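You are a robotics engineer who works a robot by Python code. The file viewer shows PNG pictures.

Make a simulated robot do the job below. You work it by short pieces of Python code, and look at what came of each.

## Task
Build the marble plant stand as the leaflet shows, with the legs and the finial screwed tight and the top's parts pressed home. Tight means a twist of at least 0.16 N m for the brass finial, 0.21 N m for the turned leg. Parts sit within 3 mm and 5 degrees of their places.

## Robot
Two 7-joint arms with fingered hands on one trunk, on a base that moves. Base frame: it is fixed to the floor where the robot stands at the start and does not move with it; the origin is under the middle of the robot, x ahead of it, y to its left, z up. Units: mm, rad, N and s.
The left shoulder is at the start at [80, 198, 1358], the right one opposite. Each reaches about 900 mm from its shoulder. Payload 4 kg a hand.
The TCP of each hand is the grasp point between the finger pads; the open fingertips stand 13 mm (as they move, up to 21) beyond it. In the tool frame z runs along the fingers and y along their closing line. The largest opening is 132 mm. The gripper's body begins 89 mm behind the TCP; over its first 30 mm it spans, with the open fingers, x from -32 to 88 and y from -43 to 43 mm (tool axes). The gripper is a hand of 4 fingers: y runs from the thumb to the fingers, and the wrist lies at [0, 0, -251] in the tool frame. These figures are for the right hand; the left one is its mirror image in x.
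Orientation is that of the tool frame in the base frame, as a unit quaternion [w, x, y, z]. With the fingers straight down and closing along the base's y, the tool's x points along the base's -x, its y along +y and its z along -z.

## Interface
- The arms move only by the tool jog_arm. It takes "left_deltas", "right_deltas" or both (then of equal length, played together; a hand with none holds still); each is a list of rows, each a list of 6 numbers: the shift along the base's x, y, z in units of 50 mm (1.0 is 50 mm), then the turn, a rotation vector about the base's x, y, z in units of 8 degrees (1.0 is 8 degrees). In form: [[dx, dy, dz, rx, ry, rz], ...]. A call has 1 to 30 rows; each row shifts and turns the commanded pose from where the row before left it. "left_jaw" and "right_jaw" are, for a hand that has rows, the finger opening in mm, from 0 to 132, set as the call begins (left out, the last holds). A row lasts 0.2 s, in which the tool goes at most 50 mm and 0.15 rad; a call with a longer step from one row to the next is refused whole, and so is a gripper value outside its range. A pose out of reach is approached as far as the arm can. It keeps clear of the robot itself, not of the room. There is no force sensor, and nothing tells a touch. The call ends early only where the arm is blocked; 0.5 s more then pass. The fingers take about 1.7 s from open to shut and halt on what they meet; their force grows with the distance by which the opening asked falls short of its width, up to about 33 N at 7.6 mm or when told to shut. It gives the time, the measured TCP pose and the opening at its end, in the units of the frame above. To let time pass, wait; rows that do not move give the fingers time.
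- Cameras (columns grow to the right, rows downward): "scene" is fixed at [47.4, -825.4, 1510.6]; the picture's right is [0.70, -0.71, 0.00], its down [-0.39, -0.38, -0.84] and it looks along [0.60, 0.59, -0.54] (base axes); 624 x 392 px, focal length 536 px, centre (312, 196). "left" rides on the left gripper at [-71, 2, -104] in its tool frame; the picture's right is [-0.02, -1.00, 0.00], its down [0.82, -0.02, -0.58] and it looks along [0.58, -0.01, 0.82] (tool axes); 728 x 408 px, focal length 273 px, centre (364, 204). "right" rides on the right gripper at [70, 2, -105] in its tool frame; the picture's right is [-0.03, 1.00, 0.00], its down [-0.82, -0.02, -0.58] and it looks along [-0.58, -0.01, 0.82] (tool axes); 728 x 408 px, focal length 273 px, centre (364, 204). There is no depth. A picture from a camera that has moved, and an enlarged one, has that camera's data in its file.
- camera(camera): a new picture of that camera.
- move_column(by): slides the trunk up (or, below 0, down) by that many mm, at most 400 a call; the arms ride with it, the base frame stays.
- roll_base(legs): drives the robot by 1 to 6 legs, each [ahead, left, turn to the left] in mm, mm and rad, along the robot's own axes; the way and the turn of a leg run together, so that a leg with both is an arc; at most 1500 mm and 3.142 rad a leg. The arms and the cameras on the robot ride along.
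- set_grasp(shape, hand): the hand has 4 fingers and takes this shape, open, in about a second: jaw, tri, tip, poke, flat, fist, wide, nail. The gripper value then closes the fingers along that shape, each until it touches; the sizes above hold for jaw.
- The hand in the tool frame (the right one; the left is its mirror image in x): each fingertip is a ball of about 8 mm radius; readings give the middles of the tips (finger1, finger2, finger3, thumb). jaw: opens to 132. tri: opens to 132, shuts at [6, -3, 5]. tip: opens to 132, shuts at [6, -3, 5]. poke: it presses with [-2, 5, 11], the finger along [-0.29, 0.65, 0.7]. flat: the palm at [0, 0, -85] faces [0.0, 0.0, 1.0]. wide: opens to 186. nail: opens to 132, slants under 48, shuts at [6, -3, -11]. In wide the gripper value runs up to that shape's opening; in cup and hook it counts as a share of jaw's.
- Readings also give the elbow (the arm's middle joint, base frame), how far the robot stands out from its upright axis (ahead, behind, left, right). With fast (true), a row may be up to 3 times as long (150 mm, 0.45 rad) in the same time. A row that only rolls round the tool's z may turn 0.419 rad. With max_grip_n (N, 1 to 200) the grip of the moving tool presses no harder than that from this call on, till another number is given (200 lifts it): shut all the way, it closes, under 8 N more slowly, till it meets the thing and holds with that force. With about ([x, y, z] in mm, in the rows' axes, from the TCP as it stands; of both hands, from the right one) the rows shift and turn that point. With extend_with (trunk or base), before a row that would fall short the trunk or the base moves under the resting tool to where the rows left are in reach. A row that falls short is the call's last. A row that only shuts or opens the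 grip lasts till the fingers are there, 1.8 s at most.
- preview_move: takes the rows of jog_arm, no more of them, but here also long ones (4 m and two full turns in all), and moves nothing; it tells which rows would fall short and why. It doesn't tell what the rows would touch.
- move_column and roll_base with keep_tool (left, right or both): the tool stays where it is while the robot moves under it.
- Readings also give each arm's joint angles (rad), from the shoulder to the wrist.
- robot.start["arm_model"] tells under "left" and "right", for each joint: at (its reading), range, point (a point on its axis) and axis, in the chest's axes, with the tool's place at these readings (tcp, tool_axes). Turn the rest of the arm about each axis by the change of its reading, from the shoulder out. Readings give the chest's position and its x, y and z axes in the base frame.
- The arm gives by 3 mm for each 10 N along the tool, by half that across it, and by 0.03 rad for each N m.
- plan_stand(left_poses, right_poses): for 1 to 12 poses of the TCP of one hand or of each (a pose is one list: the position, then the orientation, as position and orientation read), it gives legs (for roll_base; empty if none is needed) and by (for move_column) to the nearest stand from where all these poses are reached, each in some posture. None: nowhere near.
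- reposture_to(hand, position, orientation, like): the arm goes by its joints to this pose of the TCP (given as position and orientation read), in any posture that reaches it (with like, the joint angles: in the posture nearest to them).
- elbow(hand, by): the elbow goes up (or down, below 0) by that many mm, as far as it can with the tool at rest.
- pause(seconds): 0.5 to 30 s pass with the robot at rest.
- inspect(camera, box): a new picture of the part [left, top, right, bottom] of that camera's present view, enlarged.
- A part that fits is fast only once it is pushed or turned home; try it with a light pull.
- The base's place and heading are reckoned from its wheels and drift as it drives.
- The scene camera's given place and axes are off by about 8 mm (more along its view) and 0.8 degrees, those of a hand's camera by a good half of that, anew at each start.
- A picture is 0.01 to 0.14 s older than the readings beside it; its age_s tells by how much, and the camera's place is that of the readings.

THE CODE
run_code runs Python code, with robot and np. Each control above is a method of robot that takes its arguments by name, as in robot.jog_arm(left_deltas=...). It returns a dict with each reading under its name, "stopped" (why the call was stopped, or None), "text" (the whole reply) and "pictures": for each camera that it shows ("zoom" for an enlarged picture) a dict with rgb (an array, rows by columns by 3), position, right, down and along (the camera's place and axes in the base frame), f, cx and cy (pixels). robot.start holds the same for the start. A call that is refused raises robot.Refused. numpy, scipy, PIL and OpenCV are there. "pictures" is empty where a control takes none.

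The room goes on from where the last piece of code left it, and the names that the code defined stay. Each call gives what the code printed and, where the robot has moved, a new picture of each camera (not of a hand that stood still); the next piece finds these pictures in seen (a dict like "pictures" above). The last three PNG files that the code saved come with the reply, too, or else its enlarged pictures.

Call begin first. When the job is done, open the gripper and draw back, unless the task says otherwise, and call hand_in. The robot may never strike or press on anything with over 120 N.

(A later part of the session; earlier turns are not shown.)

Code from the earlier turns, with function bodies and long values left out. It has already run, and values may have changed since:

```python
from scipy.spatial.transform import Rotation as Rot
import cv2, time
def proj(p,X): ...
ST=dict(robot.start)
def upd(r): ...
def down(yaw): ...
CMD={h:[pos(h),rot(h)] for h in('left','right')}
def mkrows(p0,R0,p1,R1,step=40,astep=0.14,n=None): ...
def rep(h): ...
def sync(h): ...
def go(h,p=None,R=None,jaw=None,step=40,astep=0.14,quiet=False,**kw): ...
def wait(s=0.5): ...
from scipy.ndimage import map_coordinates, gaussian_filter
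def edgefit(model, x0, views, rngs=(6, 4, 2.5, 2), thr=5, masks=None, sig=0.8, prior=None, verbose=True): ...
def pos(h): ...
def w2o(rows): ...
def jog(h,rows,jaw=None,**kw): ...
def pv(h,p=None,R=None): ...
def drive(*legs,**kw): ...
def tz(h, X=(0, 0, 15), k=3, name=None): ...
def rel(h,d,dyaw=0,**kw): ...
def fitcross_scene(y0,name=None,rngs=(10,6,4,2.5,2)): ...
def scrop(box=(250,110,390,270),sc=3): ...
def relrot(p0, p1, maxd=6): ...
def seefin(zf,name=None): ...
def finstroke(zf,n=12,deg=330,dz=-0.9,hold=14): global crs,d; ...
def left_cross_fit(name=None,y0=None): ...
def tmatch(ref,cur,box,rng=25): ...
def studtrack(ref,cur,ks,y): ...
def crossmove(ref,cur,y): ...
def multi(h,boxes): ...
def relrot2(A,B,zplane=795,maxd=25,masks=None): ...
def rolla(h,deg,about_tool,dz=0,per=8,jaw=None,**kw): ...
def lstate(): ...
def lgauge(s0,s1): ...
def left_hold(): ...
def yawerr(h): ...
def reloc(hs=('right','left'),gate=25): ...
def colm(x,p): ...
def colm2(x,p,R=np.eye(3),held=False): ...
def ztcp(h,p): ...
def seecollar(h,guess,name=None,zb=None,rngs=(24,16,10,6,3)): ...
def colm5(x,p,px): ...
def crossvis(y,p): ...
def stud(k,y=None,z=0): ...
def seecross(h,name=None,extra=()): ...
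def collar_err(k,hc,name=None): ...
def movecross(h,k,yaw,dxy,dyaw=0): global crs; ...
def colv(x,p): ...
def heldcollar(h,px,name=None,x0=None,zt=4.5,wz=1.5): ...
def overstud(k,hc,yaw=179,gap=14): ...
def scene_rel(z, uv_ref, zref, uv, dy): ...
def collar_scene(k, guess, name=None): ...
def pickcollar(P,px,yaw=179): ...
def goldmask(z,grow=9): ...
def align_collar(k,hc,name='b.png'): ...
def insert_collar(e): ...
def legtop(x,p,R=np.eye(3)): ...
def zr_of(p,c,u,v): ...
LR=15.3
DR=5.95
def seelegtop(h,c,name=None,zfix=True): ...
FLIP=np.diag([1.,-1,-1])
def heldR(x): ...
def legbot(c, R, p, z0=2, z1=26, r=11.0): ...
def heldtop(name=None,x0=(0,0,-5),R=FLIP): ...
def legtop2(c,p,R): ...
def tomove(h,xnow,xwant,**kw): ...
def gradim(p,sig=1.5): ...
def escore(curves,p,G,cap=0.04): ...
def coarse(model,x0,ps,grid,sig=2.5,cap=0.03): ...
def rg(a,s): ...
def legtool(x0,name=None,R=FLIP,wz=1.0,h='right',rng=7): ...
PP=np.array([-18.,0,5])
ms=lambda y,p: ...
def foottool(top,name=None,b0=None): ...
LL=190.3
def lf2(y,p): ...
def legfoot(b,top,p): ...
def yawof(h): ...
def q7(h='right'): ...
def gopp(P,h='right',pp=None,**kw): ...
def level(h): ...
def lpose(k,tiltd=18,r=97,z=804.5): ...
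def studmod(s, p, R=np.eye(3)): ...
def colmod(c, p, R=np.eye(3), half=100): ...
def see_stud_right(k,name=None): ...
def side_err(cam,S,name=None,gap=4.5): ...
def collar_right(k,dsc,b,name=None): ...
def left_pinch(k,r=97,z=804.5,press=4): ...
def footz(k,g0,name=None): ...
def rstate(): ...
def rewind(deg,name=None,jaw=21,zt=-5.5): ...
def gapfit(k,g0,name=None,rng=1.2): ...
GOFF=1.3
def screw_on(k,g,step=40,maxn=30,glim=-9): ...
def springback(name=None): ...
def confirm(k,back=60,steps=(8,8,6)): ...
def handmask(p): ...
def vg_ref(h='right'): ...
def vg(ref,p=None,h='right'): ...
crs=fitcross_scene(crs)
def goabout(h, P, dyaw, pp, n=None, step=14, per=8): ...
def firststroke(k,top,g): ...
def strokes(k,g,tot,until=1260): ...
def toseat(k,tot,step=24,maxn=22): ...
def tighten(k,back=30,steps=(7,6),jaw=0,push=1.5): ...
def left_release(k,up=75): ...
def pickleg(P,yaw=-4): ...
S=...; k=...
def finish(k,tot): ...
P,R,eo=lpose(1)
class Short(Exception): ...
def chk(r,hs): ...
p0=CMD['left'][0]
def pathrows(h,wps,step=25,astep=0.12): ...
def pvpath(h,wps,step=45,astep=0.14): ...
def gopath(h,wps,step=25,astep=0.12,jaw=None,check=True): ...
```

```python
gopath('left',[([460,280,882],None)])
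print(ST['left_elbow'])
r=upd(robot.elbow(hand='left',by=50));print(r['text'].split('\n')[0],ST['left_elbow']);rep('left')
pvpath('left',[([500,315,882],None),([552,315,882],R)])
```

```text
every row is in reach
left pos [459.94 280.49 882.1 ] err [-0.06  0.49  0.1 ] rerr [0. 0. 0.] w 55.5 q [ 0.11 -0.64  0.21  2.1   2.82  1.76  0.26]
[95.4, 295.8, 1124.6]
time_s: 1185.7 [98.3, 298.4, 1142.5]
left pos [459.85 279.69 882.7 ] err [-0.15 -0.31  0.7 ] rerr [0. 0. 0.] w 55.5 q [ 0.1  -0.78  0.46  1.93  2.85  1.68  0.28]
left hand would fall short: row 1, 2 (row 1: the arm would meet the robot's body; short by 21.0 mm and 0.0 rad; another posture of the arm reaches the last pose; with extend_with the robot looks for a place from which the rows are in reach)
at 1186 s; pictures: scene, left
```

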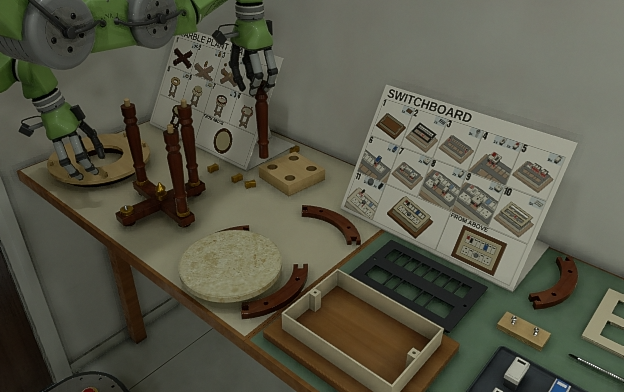

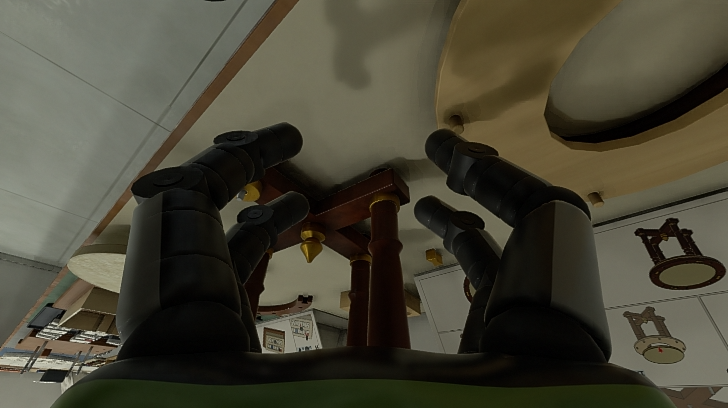

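```python
w=[([480,290,882],down(142)),([520,315,882],down(130)),([552,315,882],down(100)),([552,315,882],R)]
if pvpath('left',w): gopath('left',w)
```

```text
every row is in reach
every row is in reach
left pos [552.43 314.69 881.9 ] err [ 0.43 -0.31 -0.1 ] rerr [-0.23 -0.12 -0.27] w 55.6 q [ 0.25 -0.36  0.68  1.35  2.69  2.17 -0.99]
at 1189 s; pictures: scene, left
```

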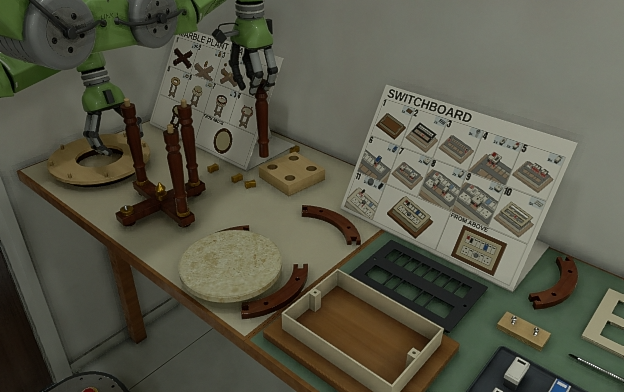

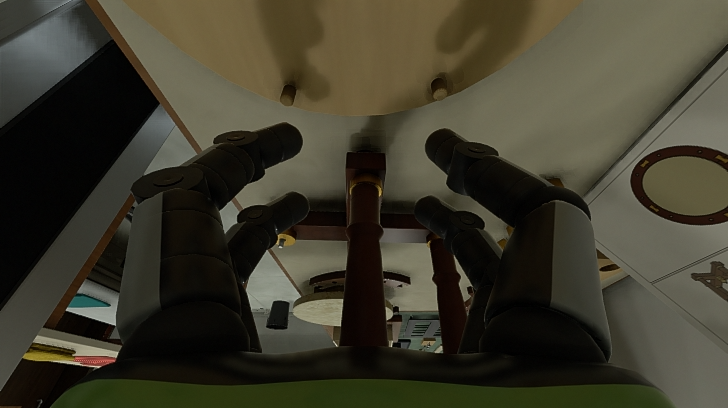

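```python
gopath('left',[(P+eo*30+[0,0,50],R),(P+eo*18+[0,0,22],R)],step=12)
k=2;S=stud(k,z=18.4)
def ppose(P,yaw,pp=PP): R_=down(yaw);return (np.array(P,float)-R_.apply(pp),R_)
print(legtool([-18.3,0,-3.6],None,wz=.3,rng=3))
wr=[ppose([690,-20,1028],60),ppose([540,-30,1024],140),ppose([480,20,1024],190),ppose(S+[0,-22,LL+1],225)]
pvpath('right',wr)
```

```text
every row is in reach
left pos [553.65 278.4  828.4 ] err [0.05 0.45 2.71] rerr [-0.23 -0.12 -0.27] w 55.6 q [ 0.14 -0.3   0.53  1.29  2.84  1.91 -0.78]
fit [-18.44   0.05  -3.69] n 99 med 0.25
[-18.44   0.05  -3.69]
every row is in reach
at 1191 s; pictures: scene, left, 1603_zoom.png
```

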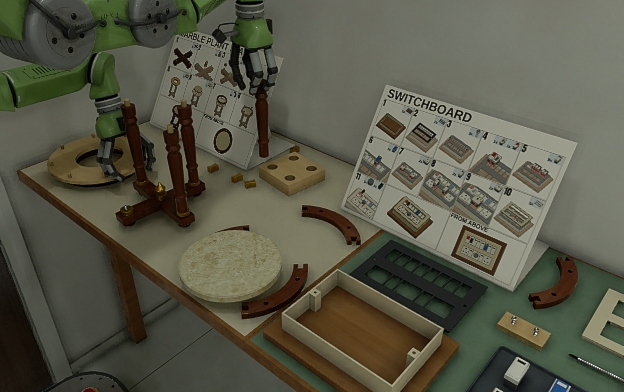

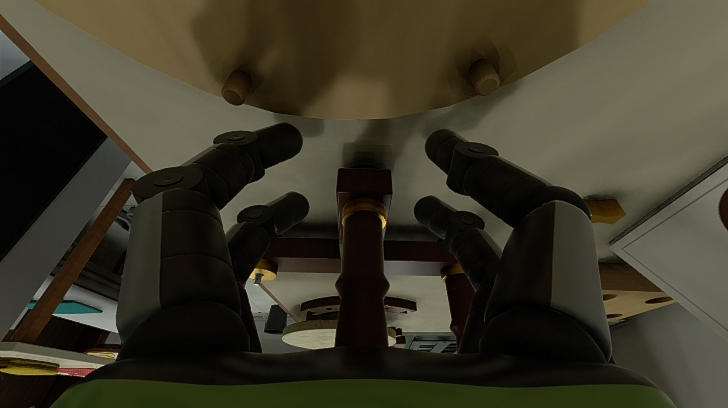

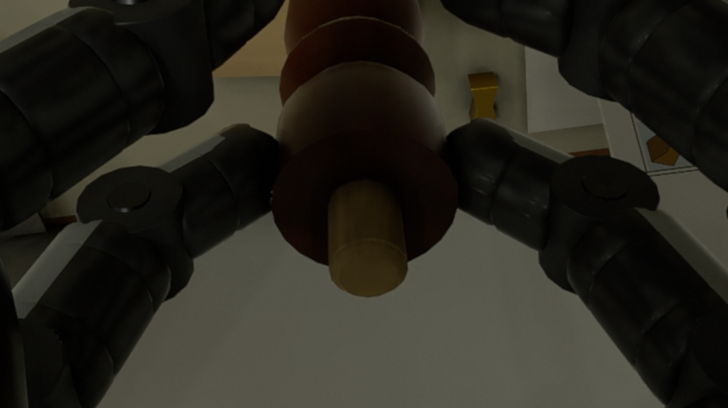

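```python
wr=[ppose([690,-25,1030],60),ppose([530,-38,1026],140),ppose([458,15,1026],190),ppose(S+[0,-22,LL+1],225)]
gopath('right',wr,step=16,astep=0.14)
wait(1)
top=legtool([-18.4,0,-3.6],None,wz=.3,rng=3);b=foottool(top,None,[-18,0,top[2]+LL]);print(top,b)
st,dsc=see_stud_right(k,'a.png');e=CMD['right'][1].apply(st-b);print(st,dsc,e)
```

```text
every row is in reach
right pos [ 478.12  134.25 1026.3 ] err [ 2.66 -2.82  0.1 ] rerr [ 0.23  0.34 -0.51] w 20.9 q [-0.71 -0.74  1.54  1.12  2.18  2.48 -2.6 ]
fit [-18.86   0.02  -3.64] n 103 med 0.25
fit [-18.7  -0.1] n 60 med 0.25
[-18.86   0.02  -3.64] [-18.7   -0.1  186.66]
fit [463.39 147.04] n 29 med 0.43
fit [463.3  147.07] n 37 med 0.5
[  0.1  -18.13 196.44] [-0.09  0.04] [ 0.55 26.04 -9.78]
at 1201 s; pictures: scene, right, a.png
```

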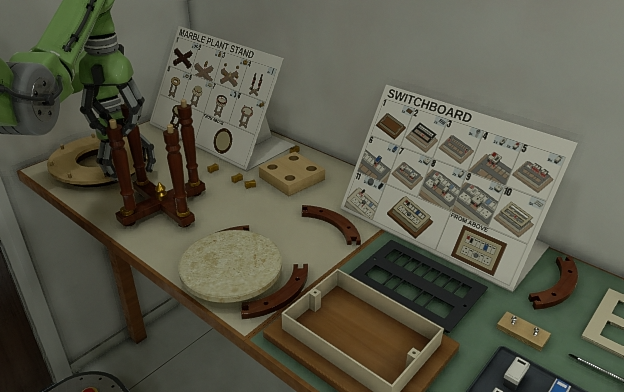

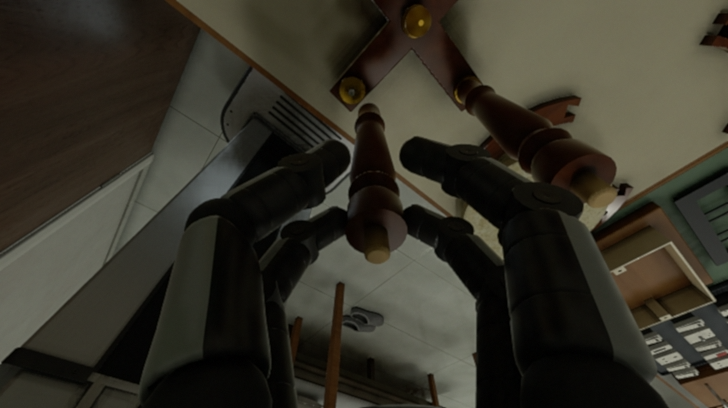

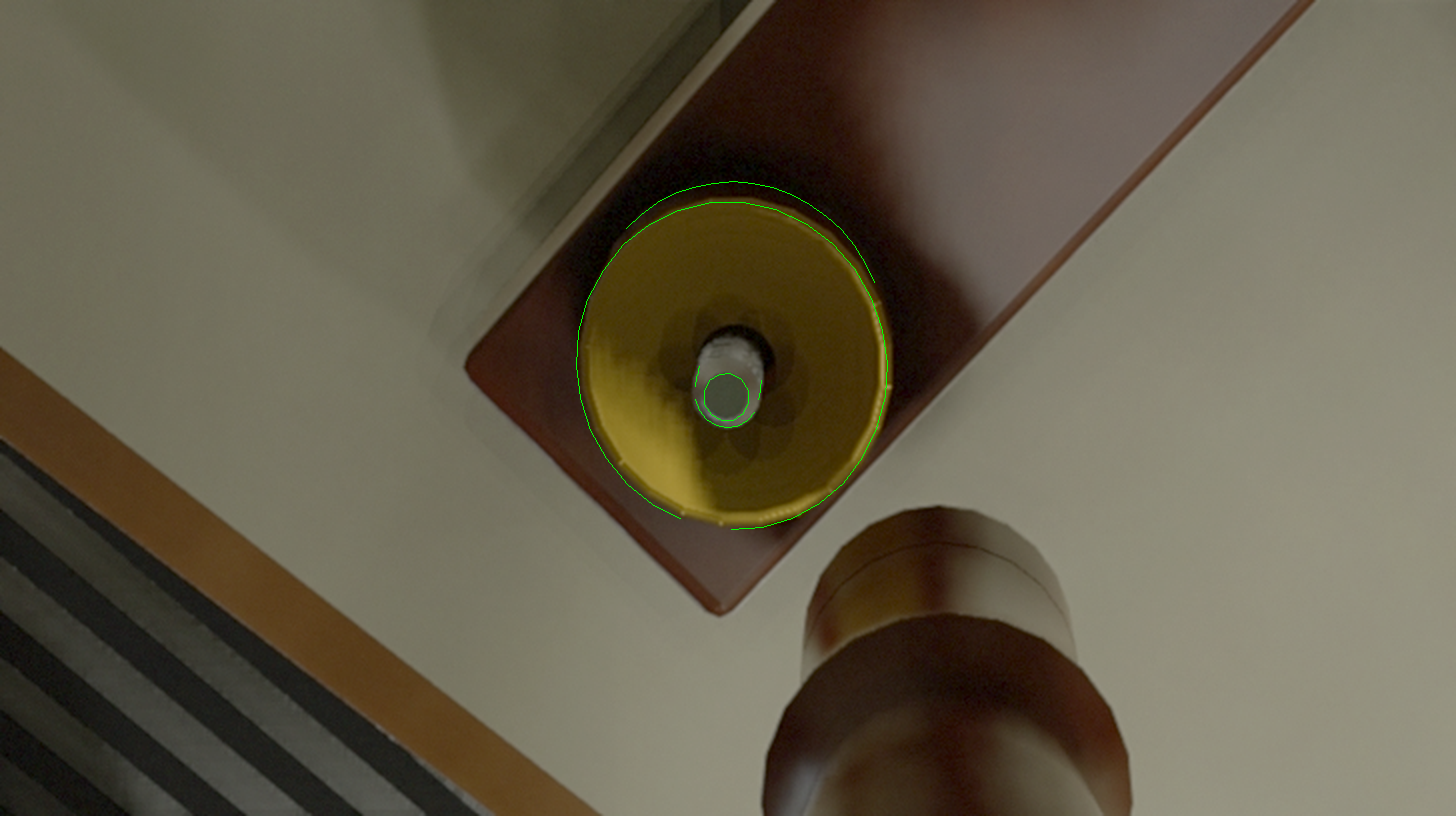

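```python
rel('right',e+[0,0,4.5],step=4,quiet=True);wait(1)
rs=side_err('scene',S,'b.png',gap=4)
b=foottool(top,None,b)
er=collar_right(k,dsc,b,'c.png')
rl=side_err('left',S,'a.png',gap=4);print(er,er[:2]@rs[0],er[:2]@rl[0],np.linalg.solve([rs[0],rl[0]],[rs[1],rl[1]]))
```

```text
scene lat [ 0.92 -0.39  0.  ] stud-foot 0.781824025724742 gap 1.8899243399816017
fit [-18.59  -0.1 ] n 59 med 0.25
fit [464.03 147.6 ] n 23 med 0.21
left lat [-0.93  0.36  0.  ] stud-foot -0.18501389903624366 gap 3.4401397843730437
[ 1.44  0.61 -3.56] 1.0856911736853683 -1.1205553853419818 [ -6.75 -17.73]
at 1203 s; pictures: scene, right, b.png, c.png, a.png
```

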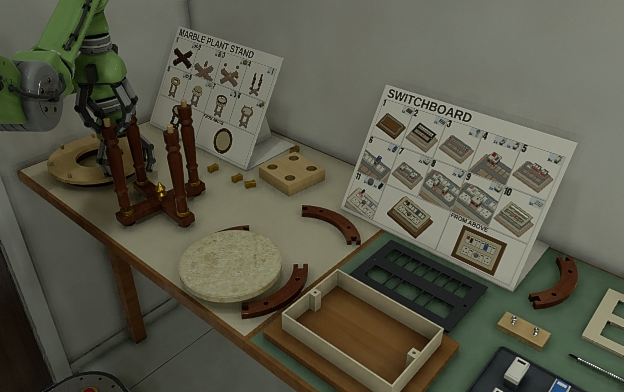

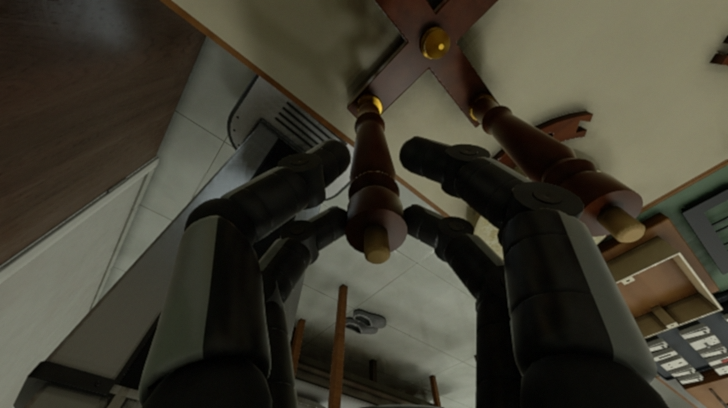

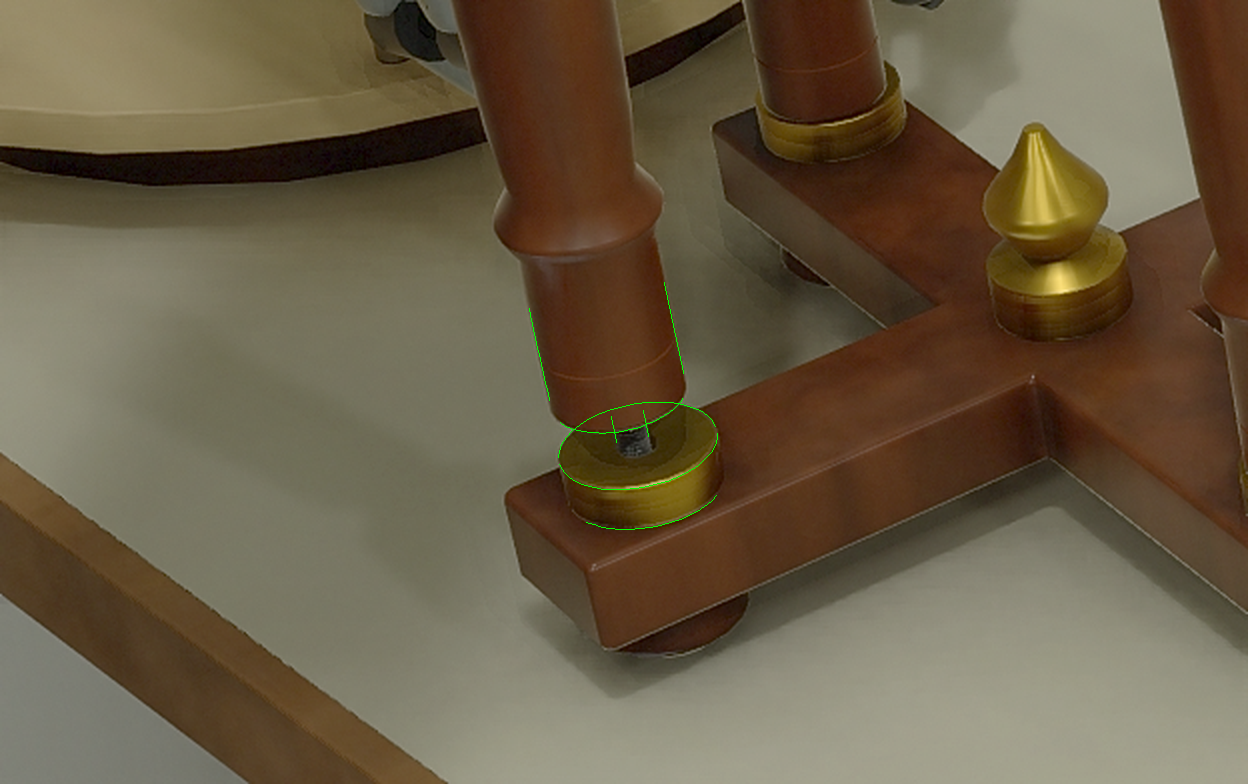

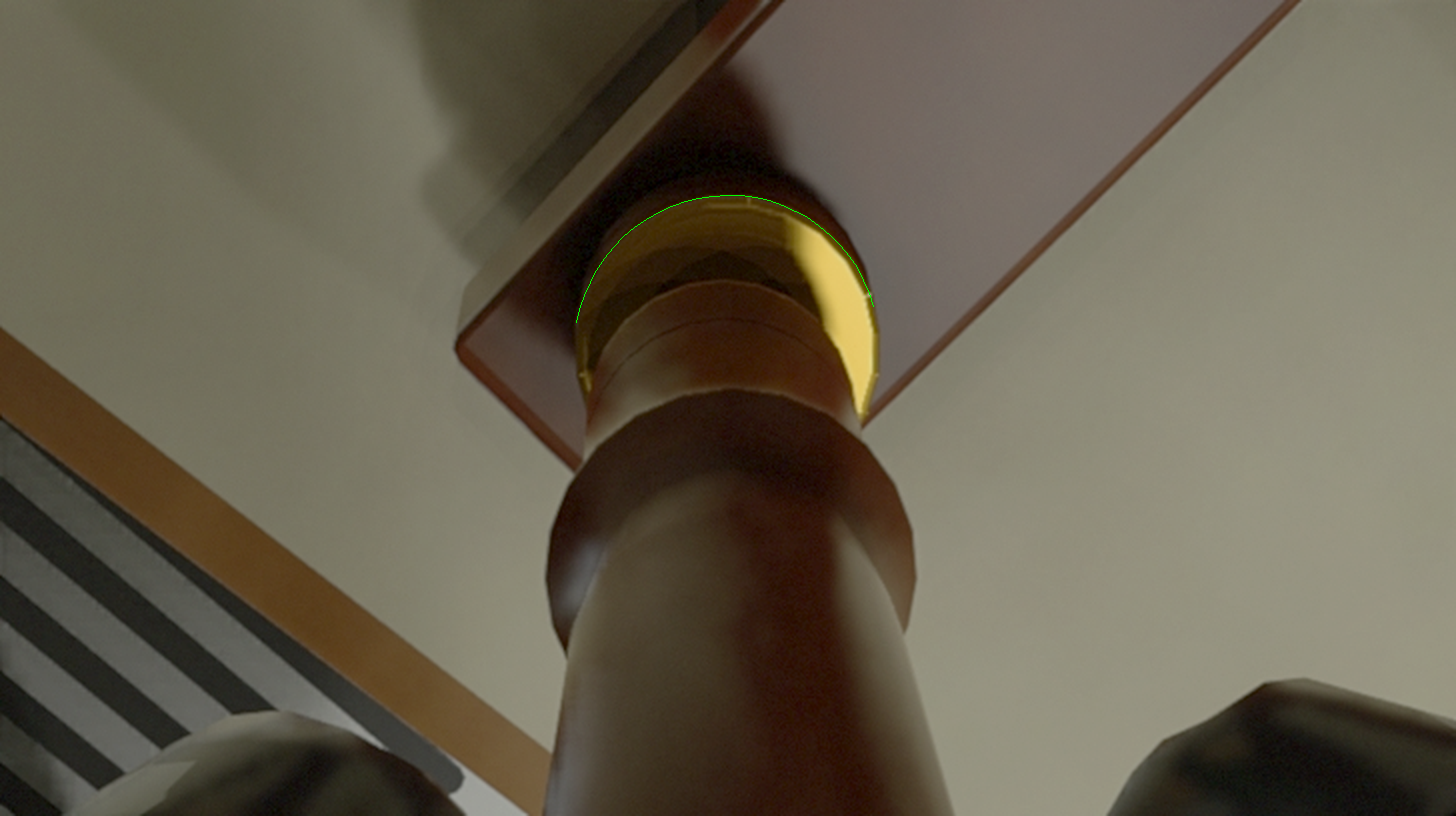

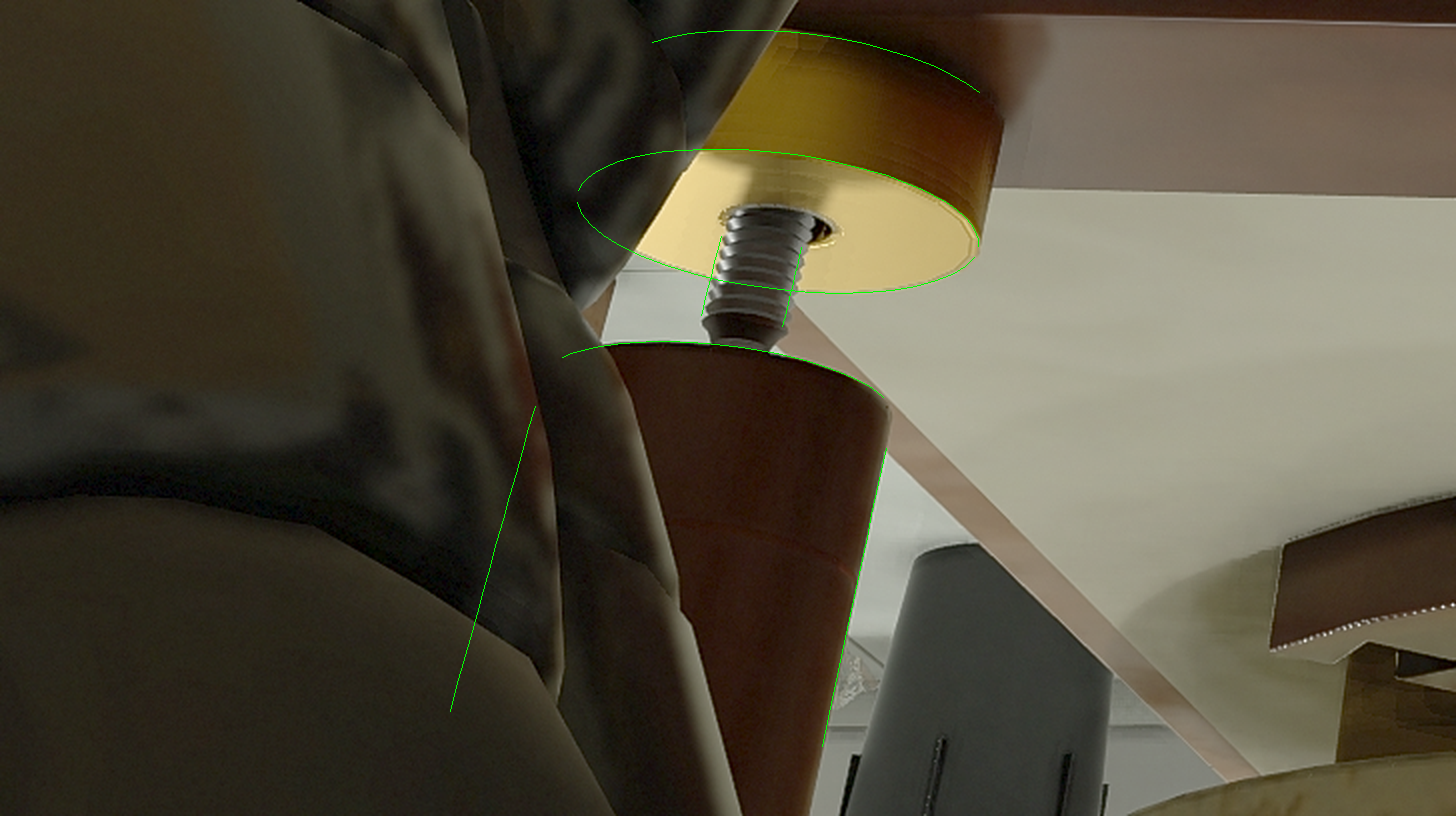

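```python
rel('right',[1.05,0.9,-0.5],step=.7,quiet=True);wait(.5)
rs=side_err('scene',S,None,gap=2.5);rl=side_err('left',S,None,gap=2.5)
rel('right',[0,0,-8],step=1.2,quiet=True)
g,c=gapfit(k,4-GOFF,'b.png',rng=6);g+=GOFF;print(g,c,rstate())
top=legtool([-18.8,0,-3.6],None,wz=.3,rng=3)
if g<6:
    left_pinch(1)
    y=fitcross_scene(crs,'c.png')
```

```text
scene lat [ 0.92 -0.39  0.  ] stud-foot 0.4289187109473744 gap 1.8122947647048924
left lat [-0.93  0.36  0.  ] stud-foot 0.695738774704259 gap 2.519110618369147
5.6 [ 0.17 -2.1 ] {'err': [-0.0, -2.0, -0.6], 'yaw': -0.51, 'q7': -2.515}
fit [-18.98  -0.31  -3.59] n 105 med 0.28
fit [549.91 146.62 811.48  -2.58] n 116 med 0.27
left d [  1.45 -16.22 -19.68]
fit [551.27 144.87 814.1   -1.86] n 104 med 0.24
left d [-1.06  0.06 -5.21]
left w 23.7 [[-18.1, 18.8, 5.0], [17.7, 23.0, 6.7], [18.7, -22.6, 6.0], [-17.8, -20.1, 4.5]]
left pos [554.21 260.6  803.9 ] err [ 0.23 -1.18  3.1 ] rerr [-0.32 -0.36 -0.24] w 25.2 q [ 0.09 -0.32  0.59  1.24  2.86  1.87 -0.73]
[[-18.1, 18.8, 5.0], [17.5, 21.6, 5.7], [18.3, -22.4, 5.0], [-17.8, -20.1, 4.5]]
fit [550.42 144.32  -1.3 ] n 127 med 0.28
at 1213 s; pictures: scene, right, left, b.png, a.png, c.png
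```

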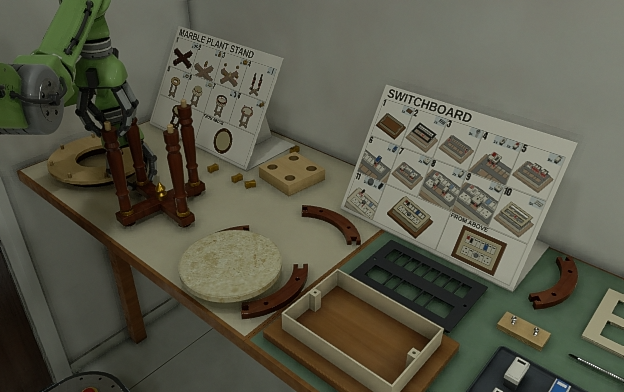

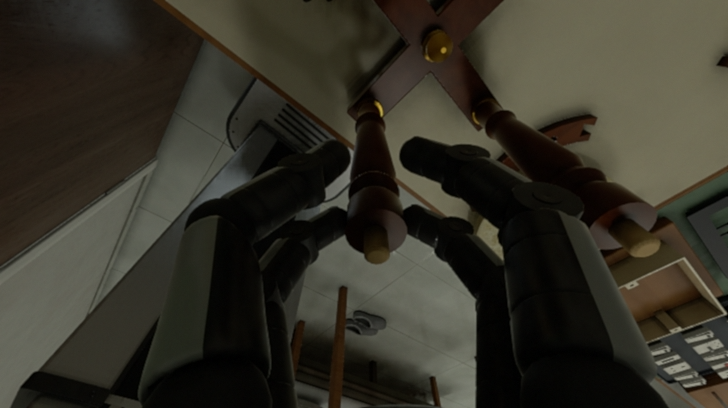

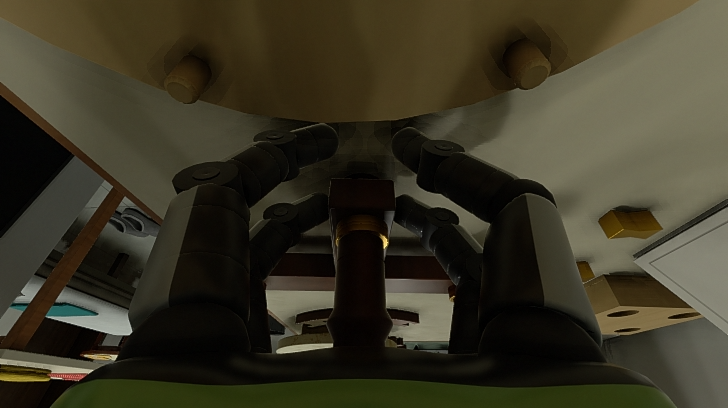

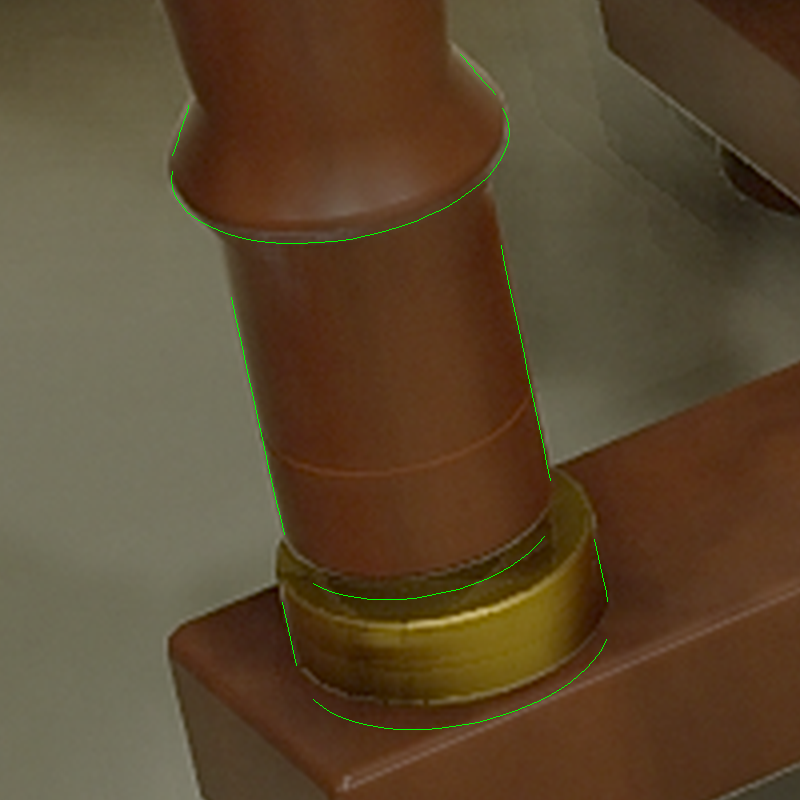

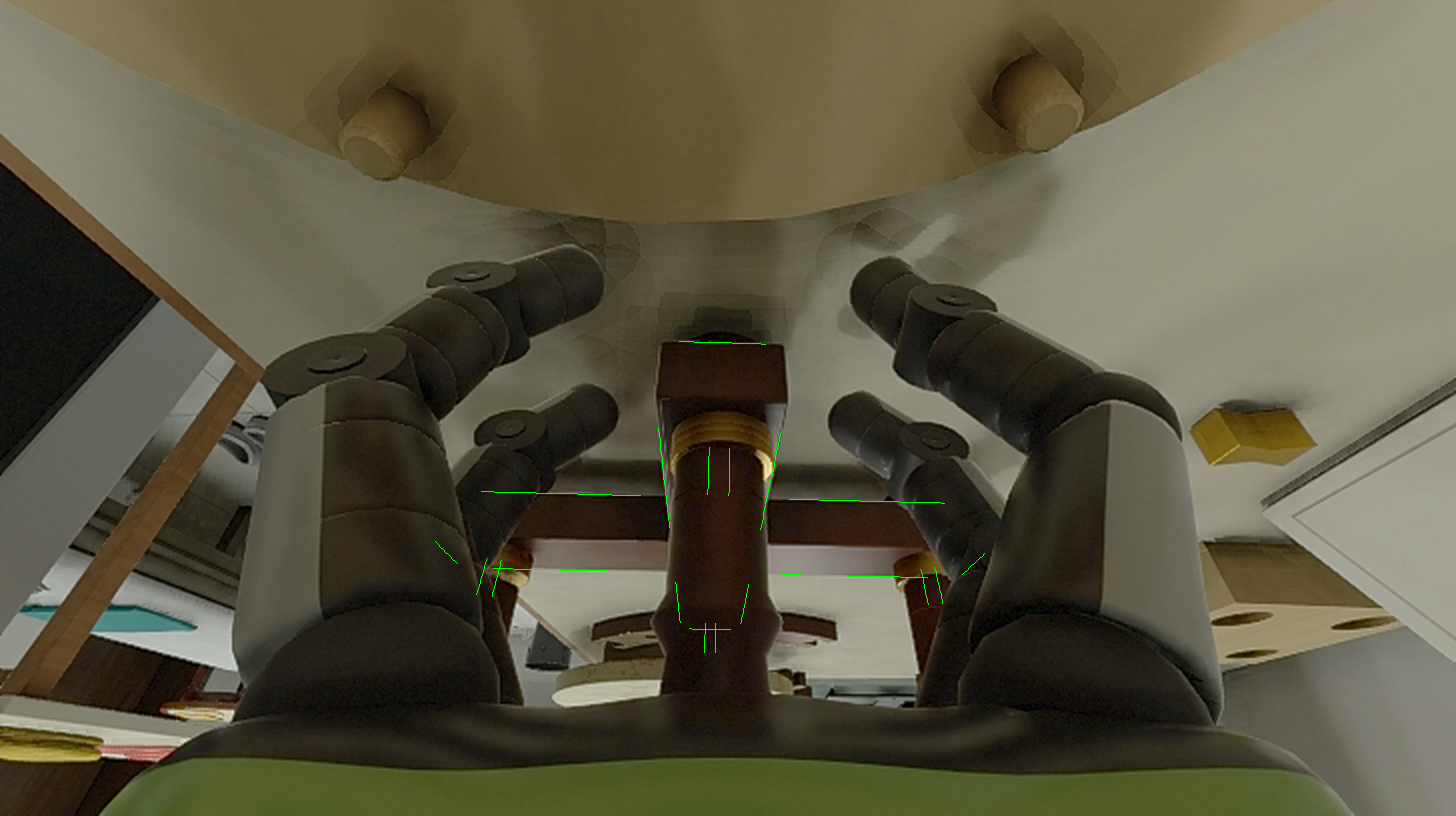

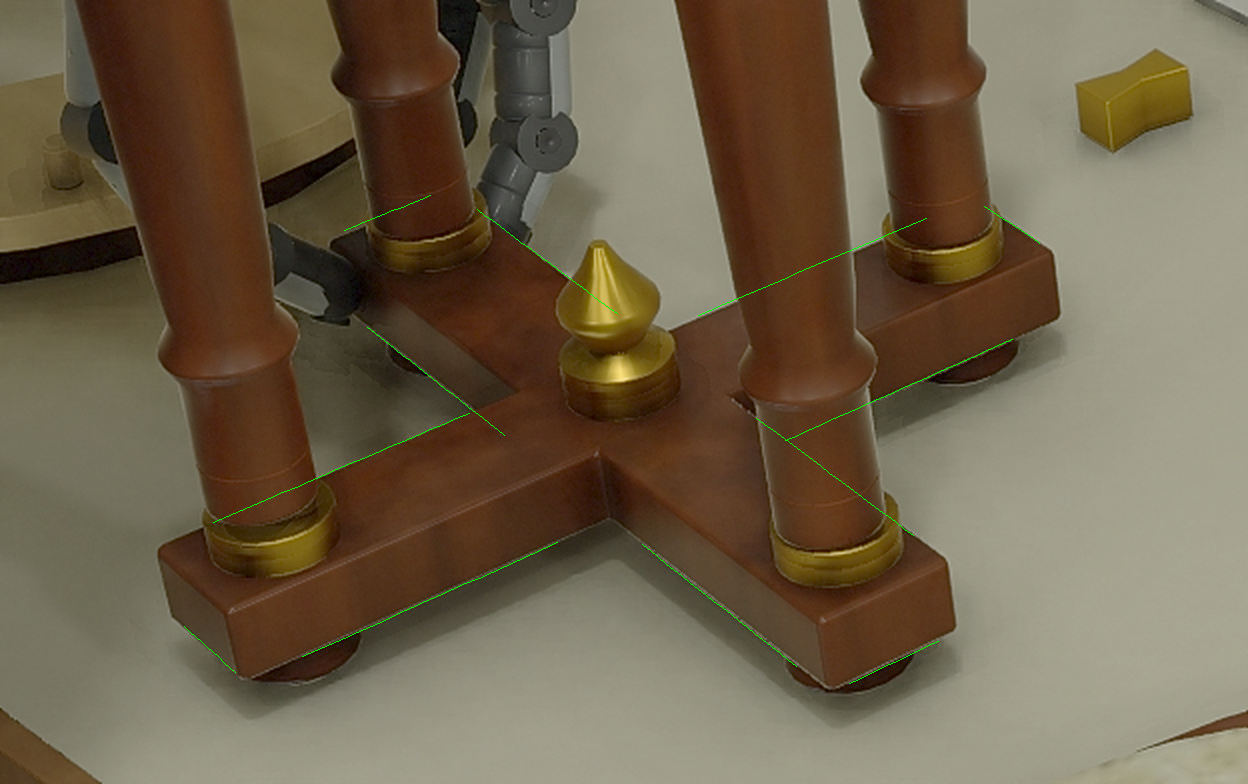

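```python
CMD['right'][1]=Rot.from_euler('z',-0.5,degrees=True)*CMD['right'][1]
top=legtool([-18.8,0,-3.6],None,wz=.3,rng=3);print(rstate())
rel('right',[0,0,-1],quiet=True)
g,tot=firststroke(k,top,4.0)
g,tot=strokes(k,g,tot,until=1200)
```

```text
fit [-19.13  -0.16  -3.57] n 108 med 0.26
{'err': [0.1, -2.2, -0.5], 'yaw': -0.01, 'q7': -2.52}
100 5.01 [ 0.19 -1.86] {'err': [0.8, -3.2, 0.8], 'yaw': 0.66, 'q7': -0.977}
200 4.83 [ 0.38 -1.95] {'err': [-0.7, -1.4, 0.7], 'yaw': 0.17, 'q7': 0.857}
297 3.41 [1.73 0.17] {'err': [0.4, -2.5, -0.5], 'yaw': 0.51, 'q7': 2.489}
fit [-19.    -0.05  -5.05] n 96 med 0.29
fit [-18.36   0.77  -4.39] n 109 med 0.24
fit [-18.57   0.27  -4.66] n 108 med 0.25
400 2.68 [1.39 0.37] {'err': [0.8, -3.5, 2.1], 'yaw': 0.48, 'q7': -1.152}
504 2.76 [0.92 0.56] {'err': [0.1, -3.4, 0.4], 'yaw': 0.57, 'q7': 0.724}
at 1244 s; pictures: scene, right, a.png
```

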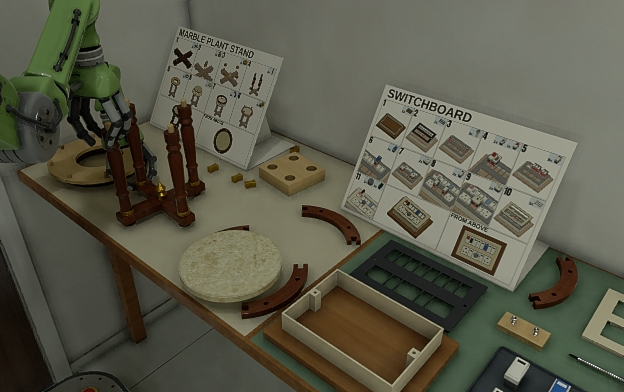

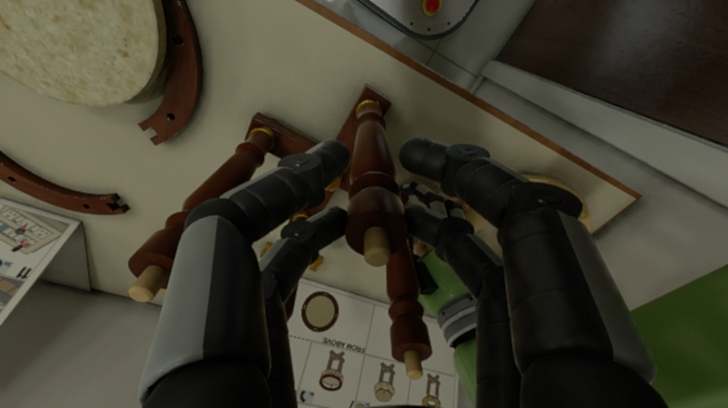

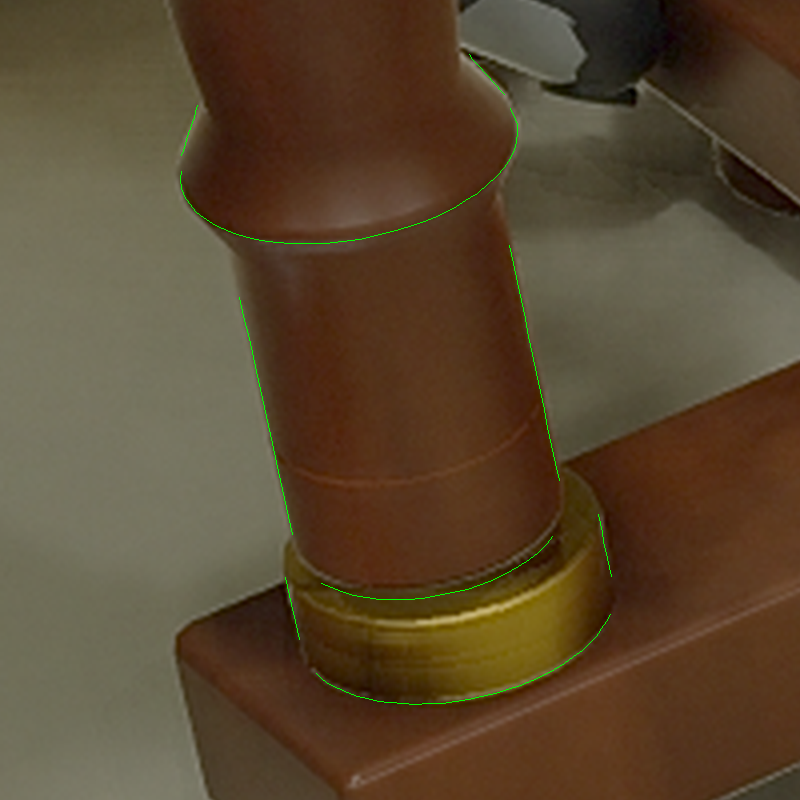

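```python
CMD['right'][1]=Rot.from_euler('z',0.45,degrees=True)*CMD['right'][1]
rolla('right',310/3,PP,dz=-0.29);tot+=310/3;print(rstate())
g,tot=strokes(k,2.4,tot,until=1200)
```

```text
{'err': [1.1, -1.9, 1.4], 'yaw': 0.06, 'q7': 2.501}
fit [-17.67  -0.28  -6.72] n 102 med 0.32
fit [-19.05   0.95  -3.85] n 108 med 0.25
fit [-17.61   0.3   -5.47] n 108 med 0.25
fit [-18.17   0.07  -5.09] n 106 med 0.26
710 1.01 [ 2.31 -0.09] {'err': [1.5, -3.3, 2.3], 'yaw': 0.29, 'q7': -1.164}
814 0.34 [2.25 0.54] {'err': [-0.4, -2.7, 3.4], 'yaw': -0.13, 'q7': 0.707}
917 1.83 [ 2.35 -2.59] {'err': [1.5, -2.8, 2.7], 'yaw': -0.2, 'q7': 2.524}
fit [-17.55  -0.09  -7.05] n 107 med 0.31
fit [-18.58   0.24  -4.59] n 105 med 0.24
fit [-17.94  -0.01  -4.3 ] n 107 med 0.28
1020 2.61 [ 2.05 -2.55] {'err': [0.8, -2.8, 3.1], 'yaw': 0.29, 'q7': -1.147}
1124 1.24 [1.75 0.02] {'err': [1.2, -2.7, 3.2], 'yaw': -0.24, 'q7': 0.712}
1227 -0.05 [ 1.84 -0.17] {'err': [1.6, -1.8, 2.4], 'yaw': -0.2, 'q7': 2.513}
at 1295 s; pictures: scene, right, a.png
```

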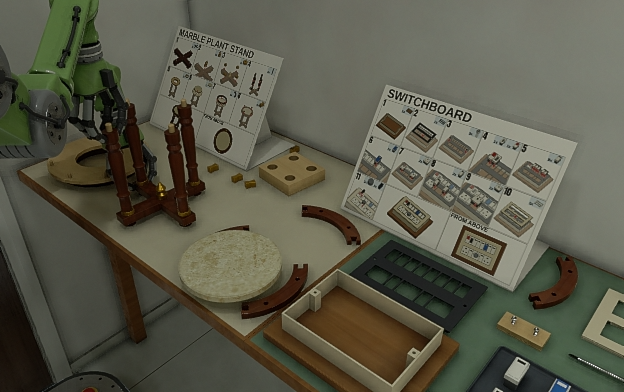

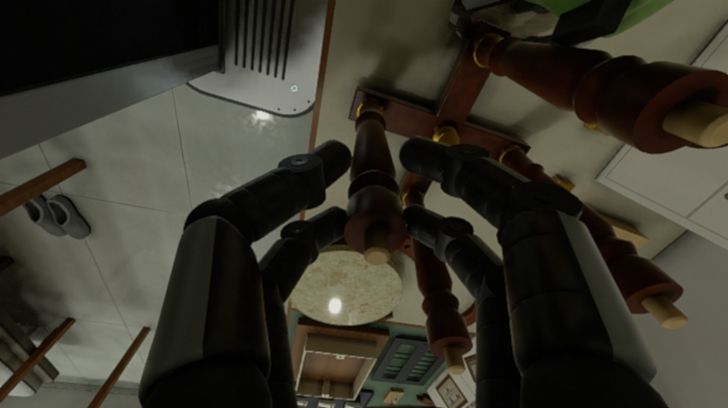

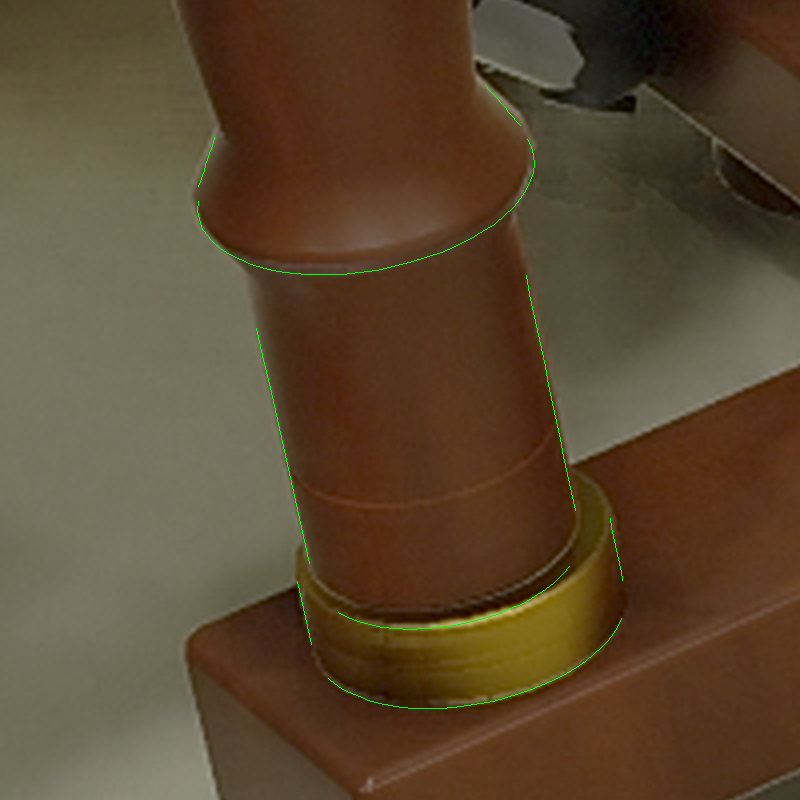

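```python
finish(k,tot)
y=fitcross_scene(crs,'c.png')
```

```text
fit [-17.39  -0.23  -7.12] n 100 med 0.31
fit [-18.23   0.41  -2.53] n 108 med 0.24
fit [-18.    -0.08  -5.85] n 106 med 0.27
1277 0.03
1327 0.04
1377 0.13
1427 0.3
1451 0.49; 1475 0.6; {'err': [1.0, -2.8, 3.0], 'yaw': 0.6, 'q7': 1.466}
fit [-16.71   0.58  -7.34] n 98 med 0.22
fit [-18.44  -0.82  -6.06] n 99 med 0.25
fit [-18.16   0.27  -5.6 ] n 107 med 0.26
fit [-17.83   0.14  -5.95] n 104 med 0.24
yawerr [0.12, 0.92, 0.5] free 0.04 gap -0.7099999999999997
visual [ 0.67  0.08 -0.15 -0.73  0.18 -5.99] 0.12582070823892327 183 -> N m 0.2 tool shift [-0.67  0.09  0.15]
fit [551.41 144.97  -0.73] n 126 med 0.23
at 1345 s; pictures: scene, right, b.png, c.png
```

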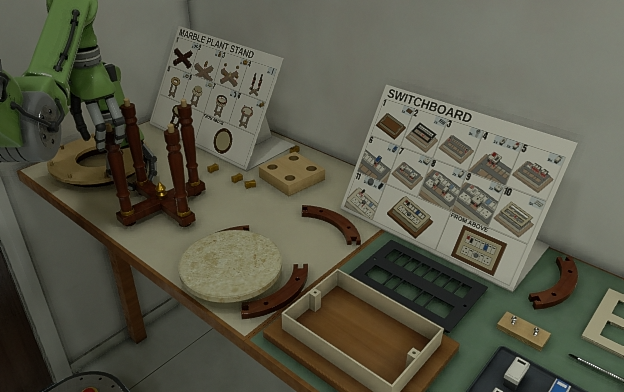

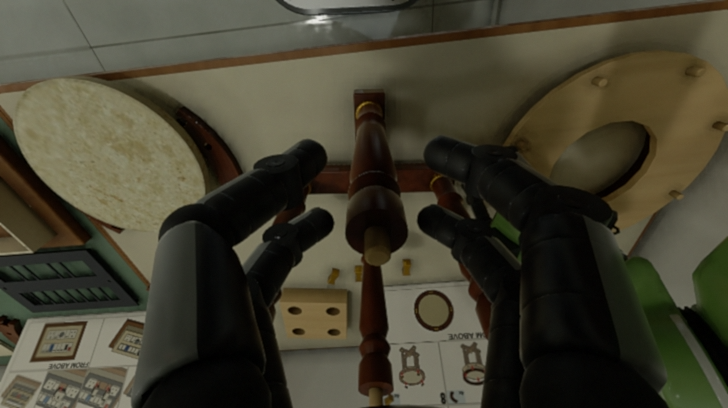

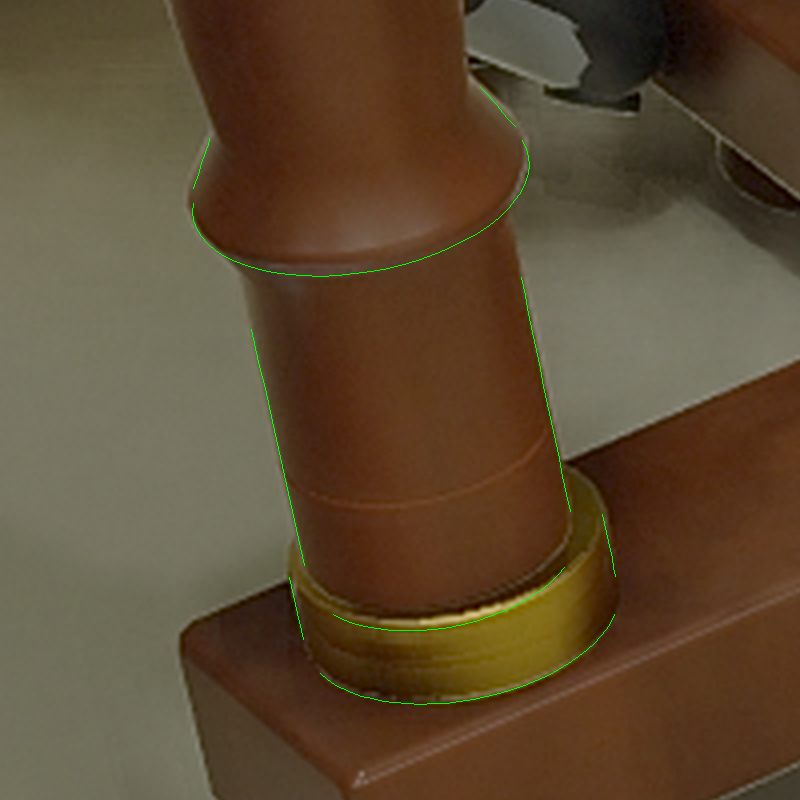

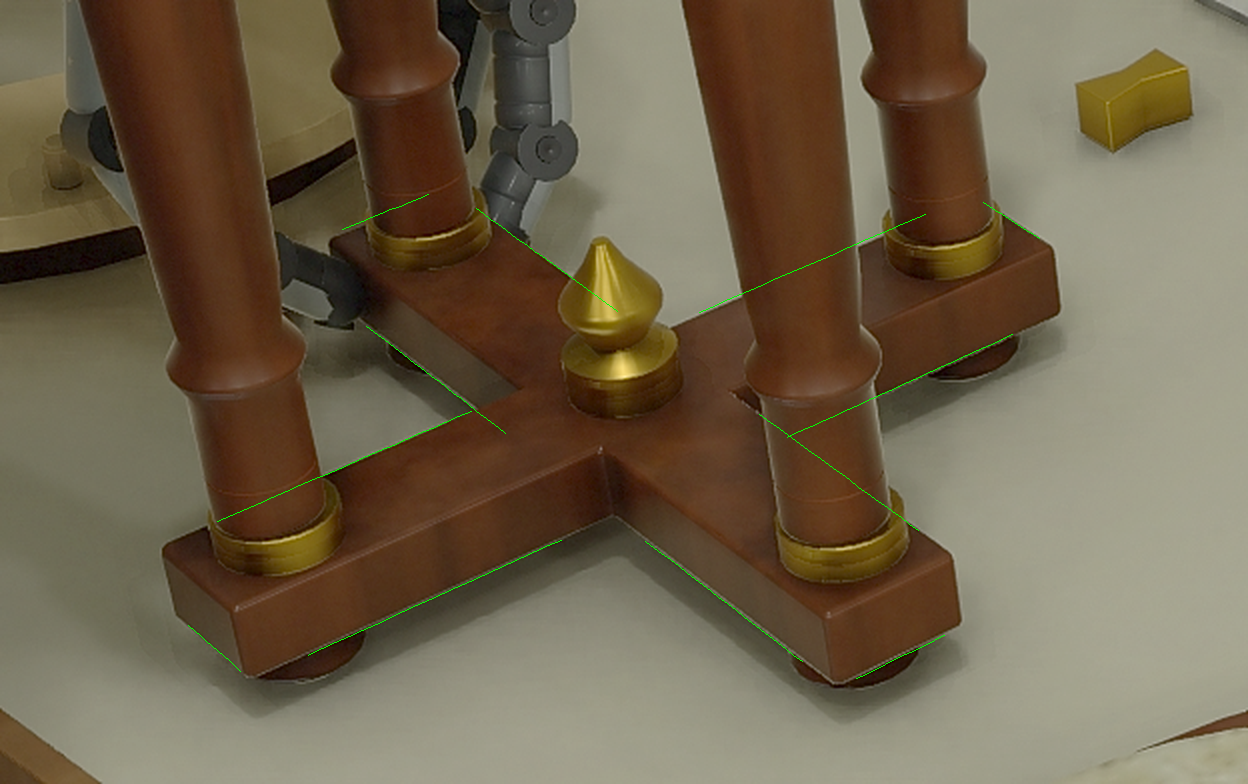

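```python
def legphase(x0=(-18,0,-6),N=None,name=None):
    x0=np.array(x0,float);z,t=tz('right',x0,4.5);m=lambda x,p:legtop2(x,p,FLIP)
    x=coarse(m,x0,[t],{0:rg(3.5,.5),1:rg(2,.5)},sig=3.5);x=edgefit(m,x,[t],rngs=(6,4,3),thr=1.5,prior=lambda x:[(x[2]-x0[2])*.5],verbose=False)
    L=np.log(t['rgb'].astype(np.float32)+6);L=cv2.GaussianBlur(L,(0,0),1.2)
    out=[]
    for rad,zz in((LR,0),(DR,-14.4)):
        th=np.radians(np.arange(0,360,1.));rr=rad+np.arange(-.7,.701,.04)
        P=np.stack([x[0]+np.cos(th)[:,None]*rr,x[1]+np.sin(th)[:,None]*rr,np.full((360,len(rr)),x[2]+zz)],-1)
        uv=proj(t,P.reshape(-1,3));V=np.stack([map_coordinates(L[...,c],[uv[:,1]-.5,uv[:,0]-.5],order=1) for c in range(3)],-1).reshape(360,len(rr),3)
        G=np.linalg.norm(np.gradient(V,axis=1),axis=2);w=G.max(1);G2=np.clip(G-0.6*w[:,None],0,None);r_=(G2*rr).sum(1)/G2.sum(1)
        w=np.clip(w/np.percentile(w,70),0,1)**2;sm=gaussian_filter(r_*w,10,mode='wrap')/gaussian_filter(w,10,mode='wrap');dr=np.clip(r_-sm,-.25,.25)*w
        F={n:(dr*np.exp(-1j*n*th)).sum()/w.sum() for n in (12,14,16,18,20,24)}
        out.append(F)
    if N is None: print([{n:round(abs(v),3) for n,v in F.items()} for F in out])
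    else: return (-np.degrees(np.angle(out[0][N]))/N)%(360/N),abs(out[0][N]),x
legphase()
```

```text
[{12: np.float64(0.008), 14: np.float64(0.008), 16: np.float64(0.004), 18: np.float64(0.006), 20: np.float64(0.007), 24: np.float64(0.025)}, {12: np.float64(0.011), 14: np.float64(0.007), 16: np.float64(0.012), 18: np.float64(0.011), 20: np.float64(0.008), 24: np.float64(0.006)}]
at 1345 s; pictures: 1750_zoom.png
```

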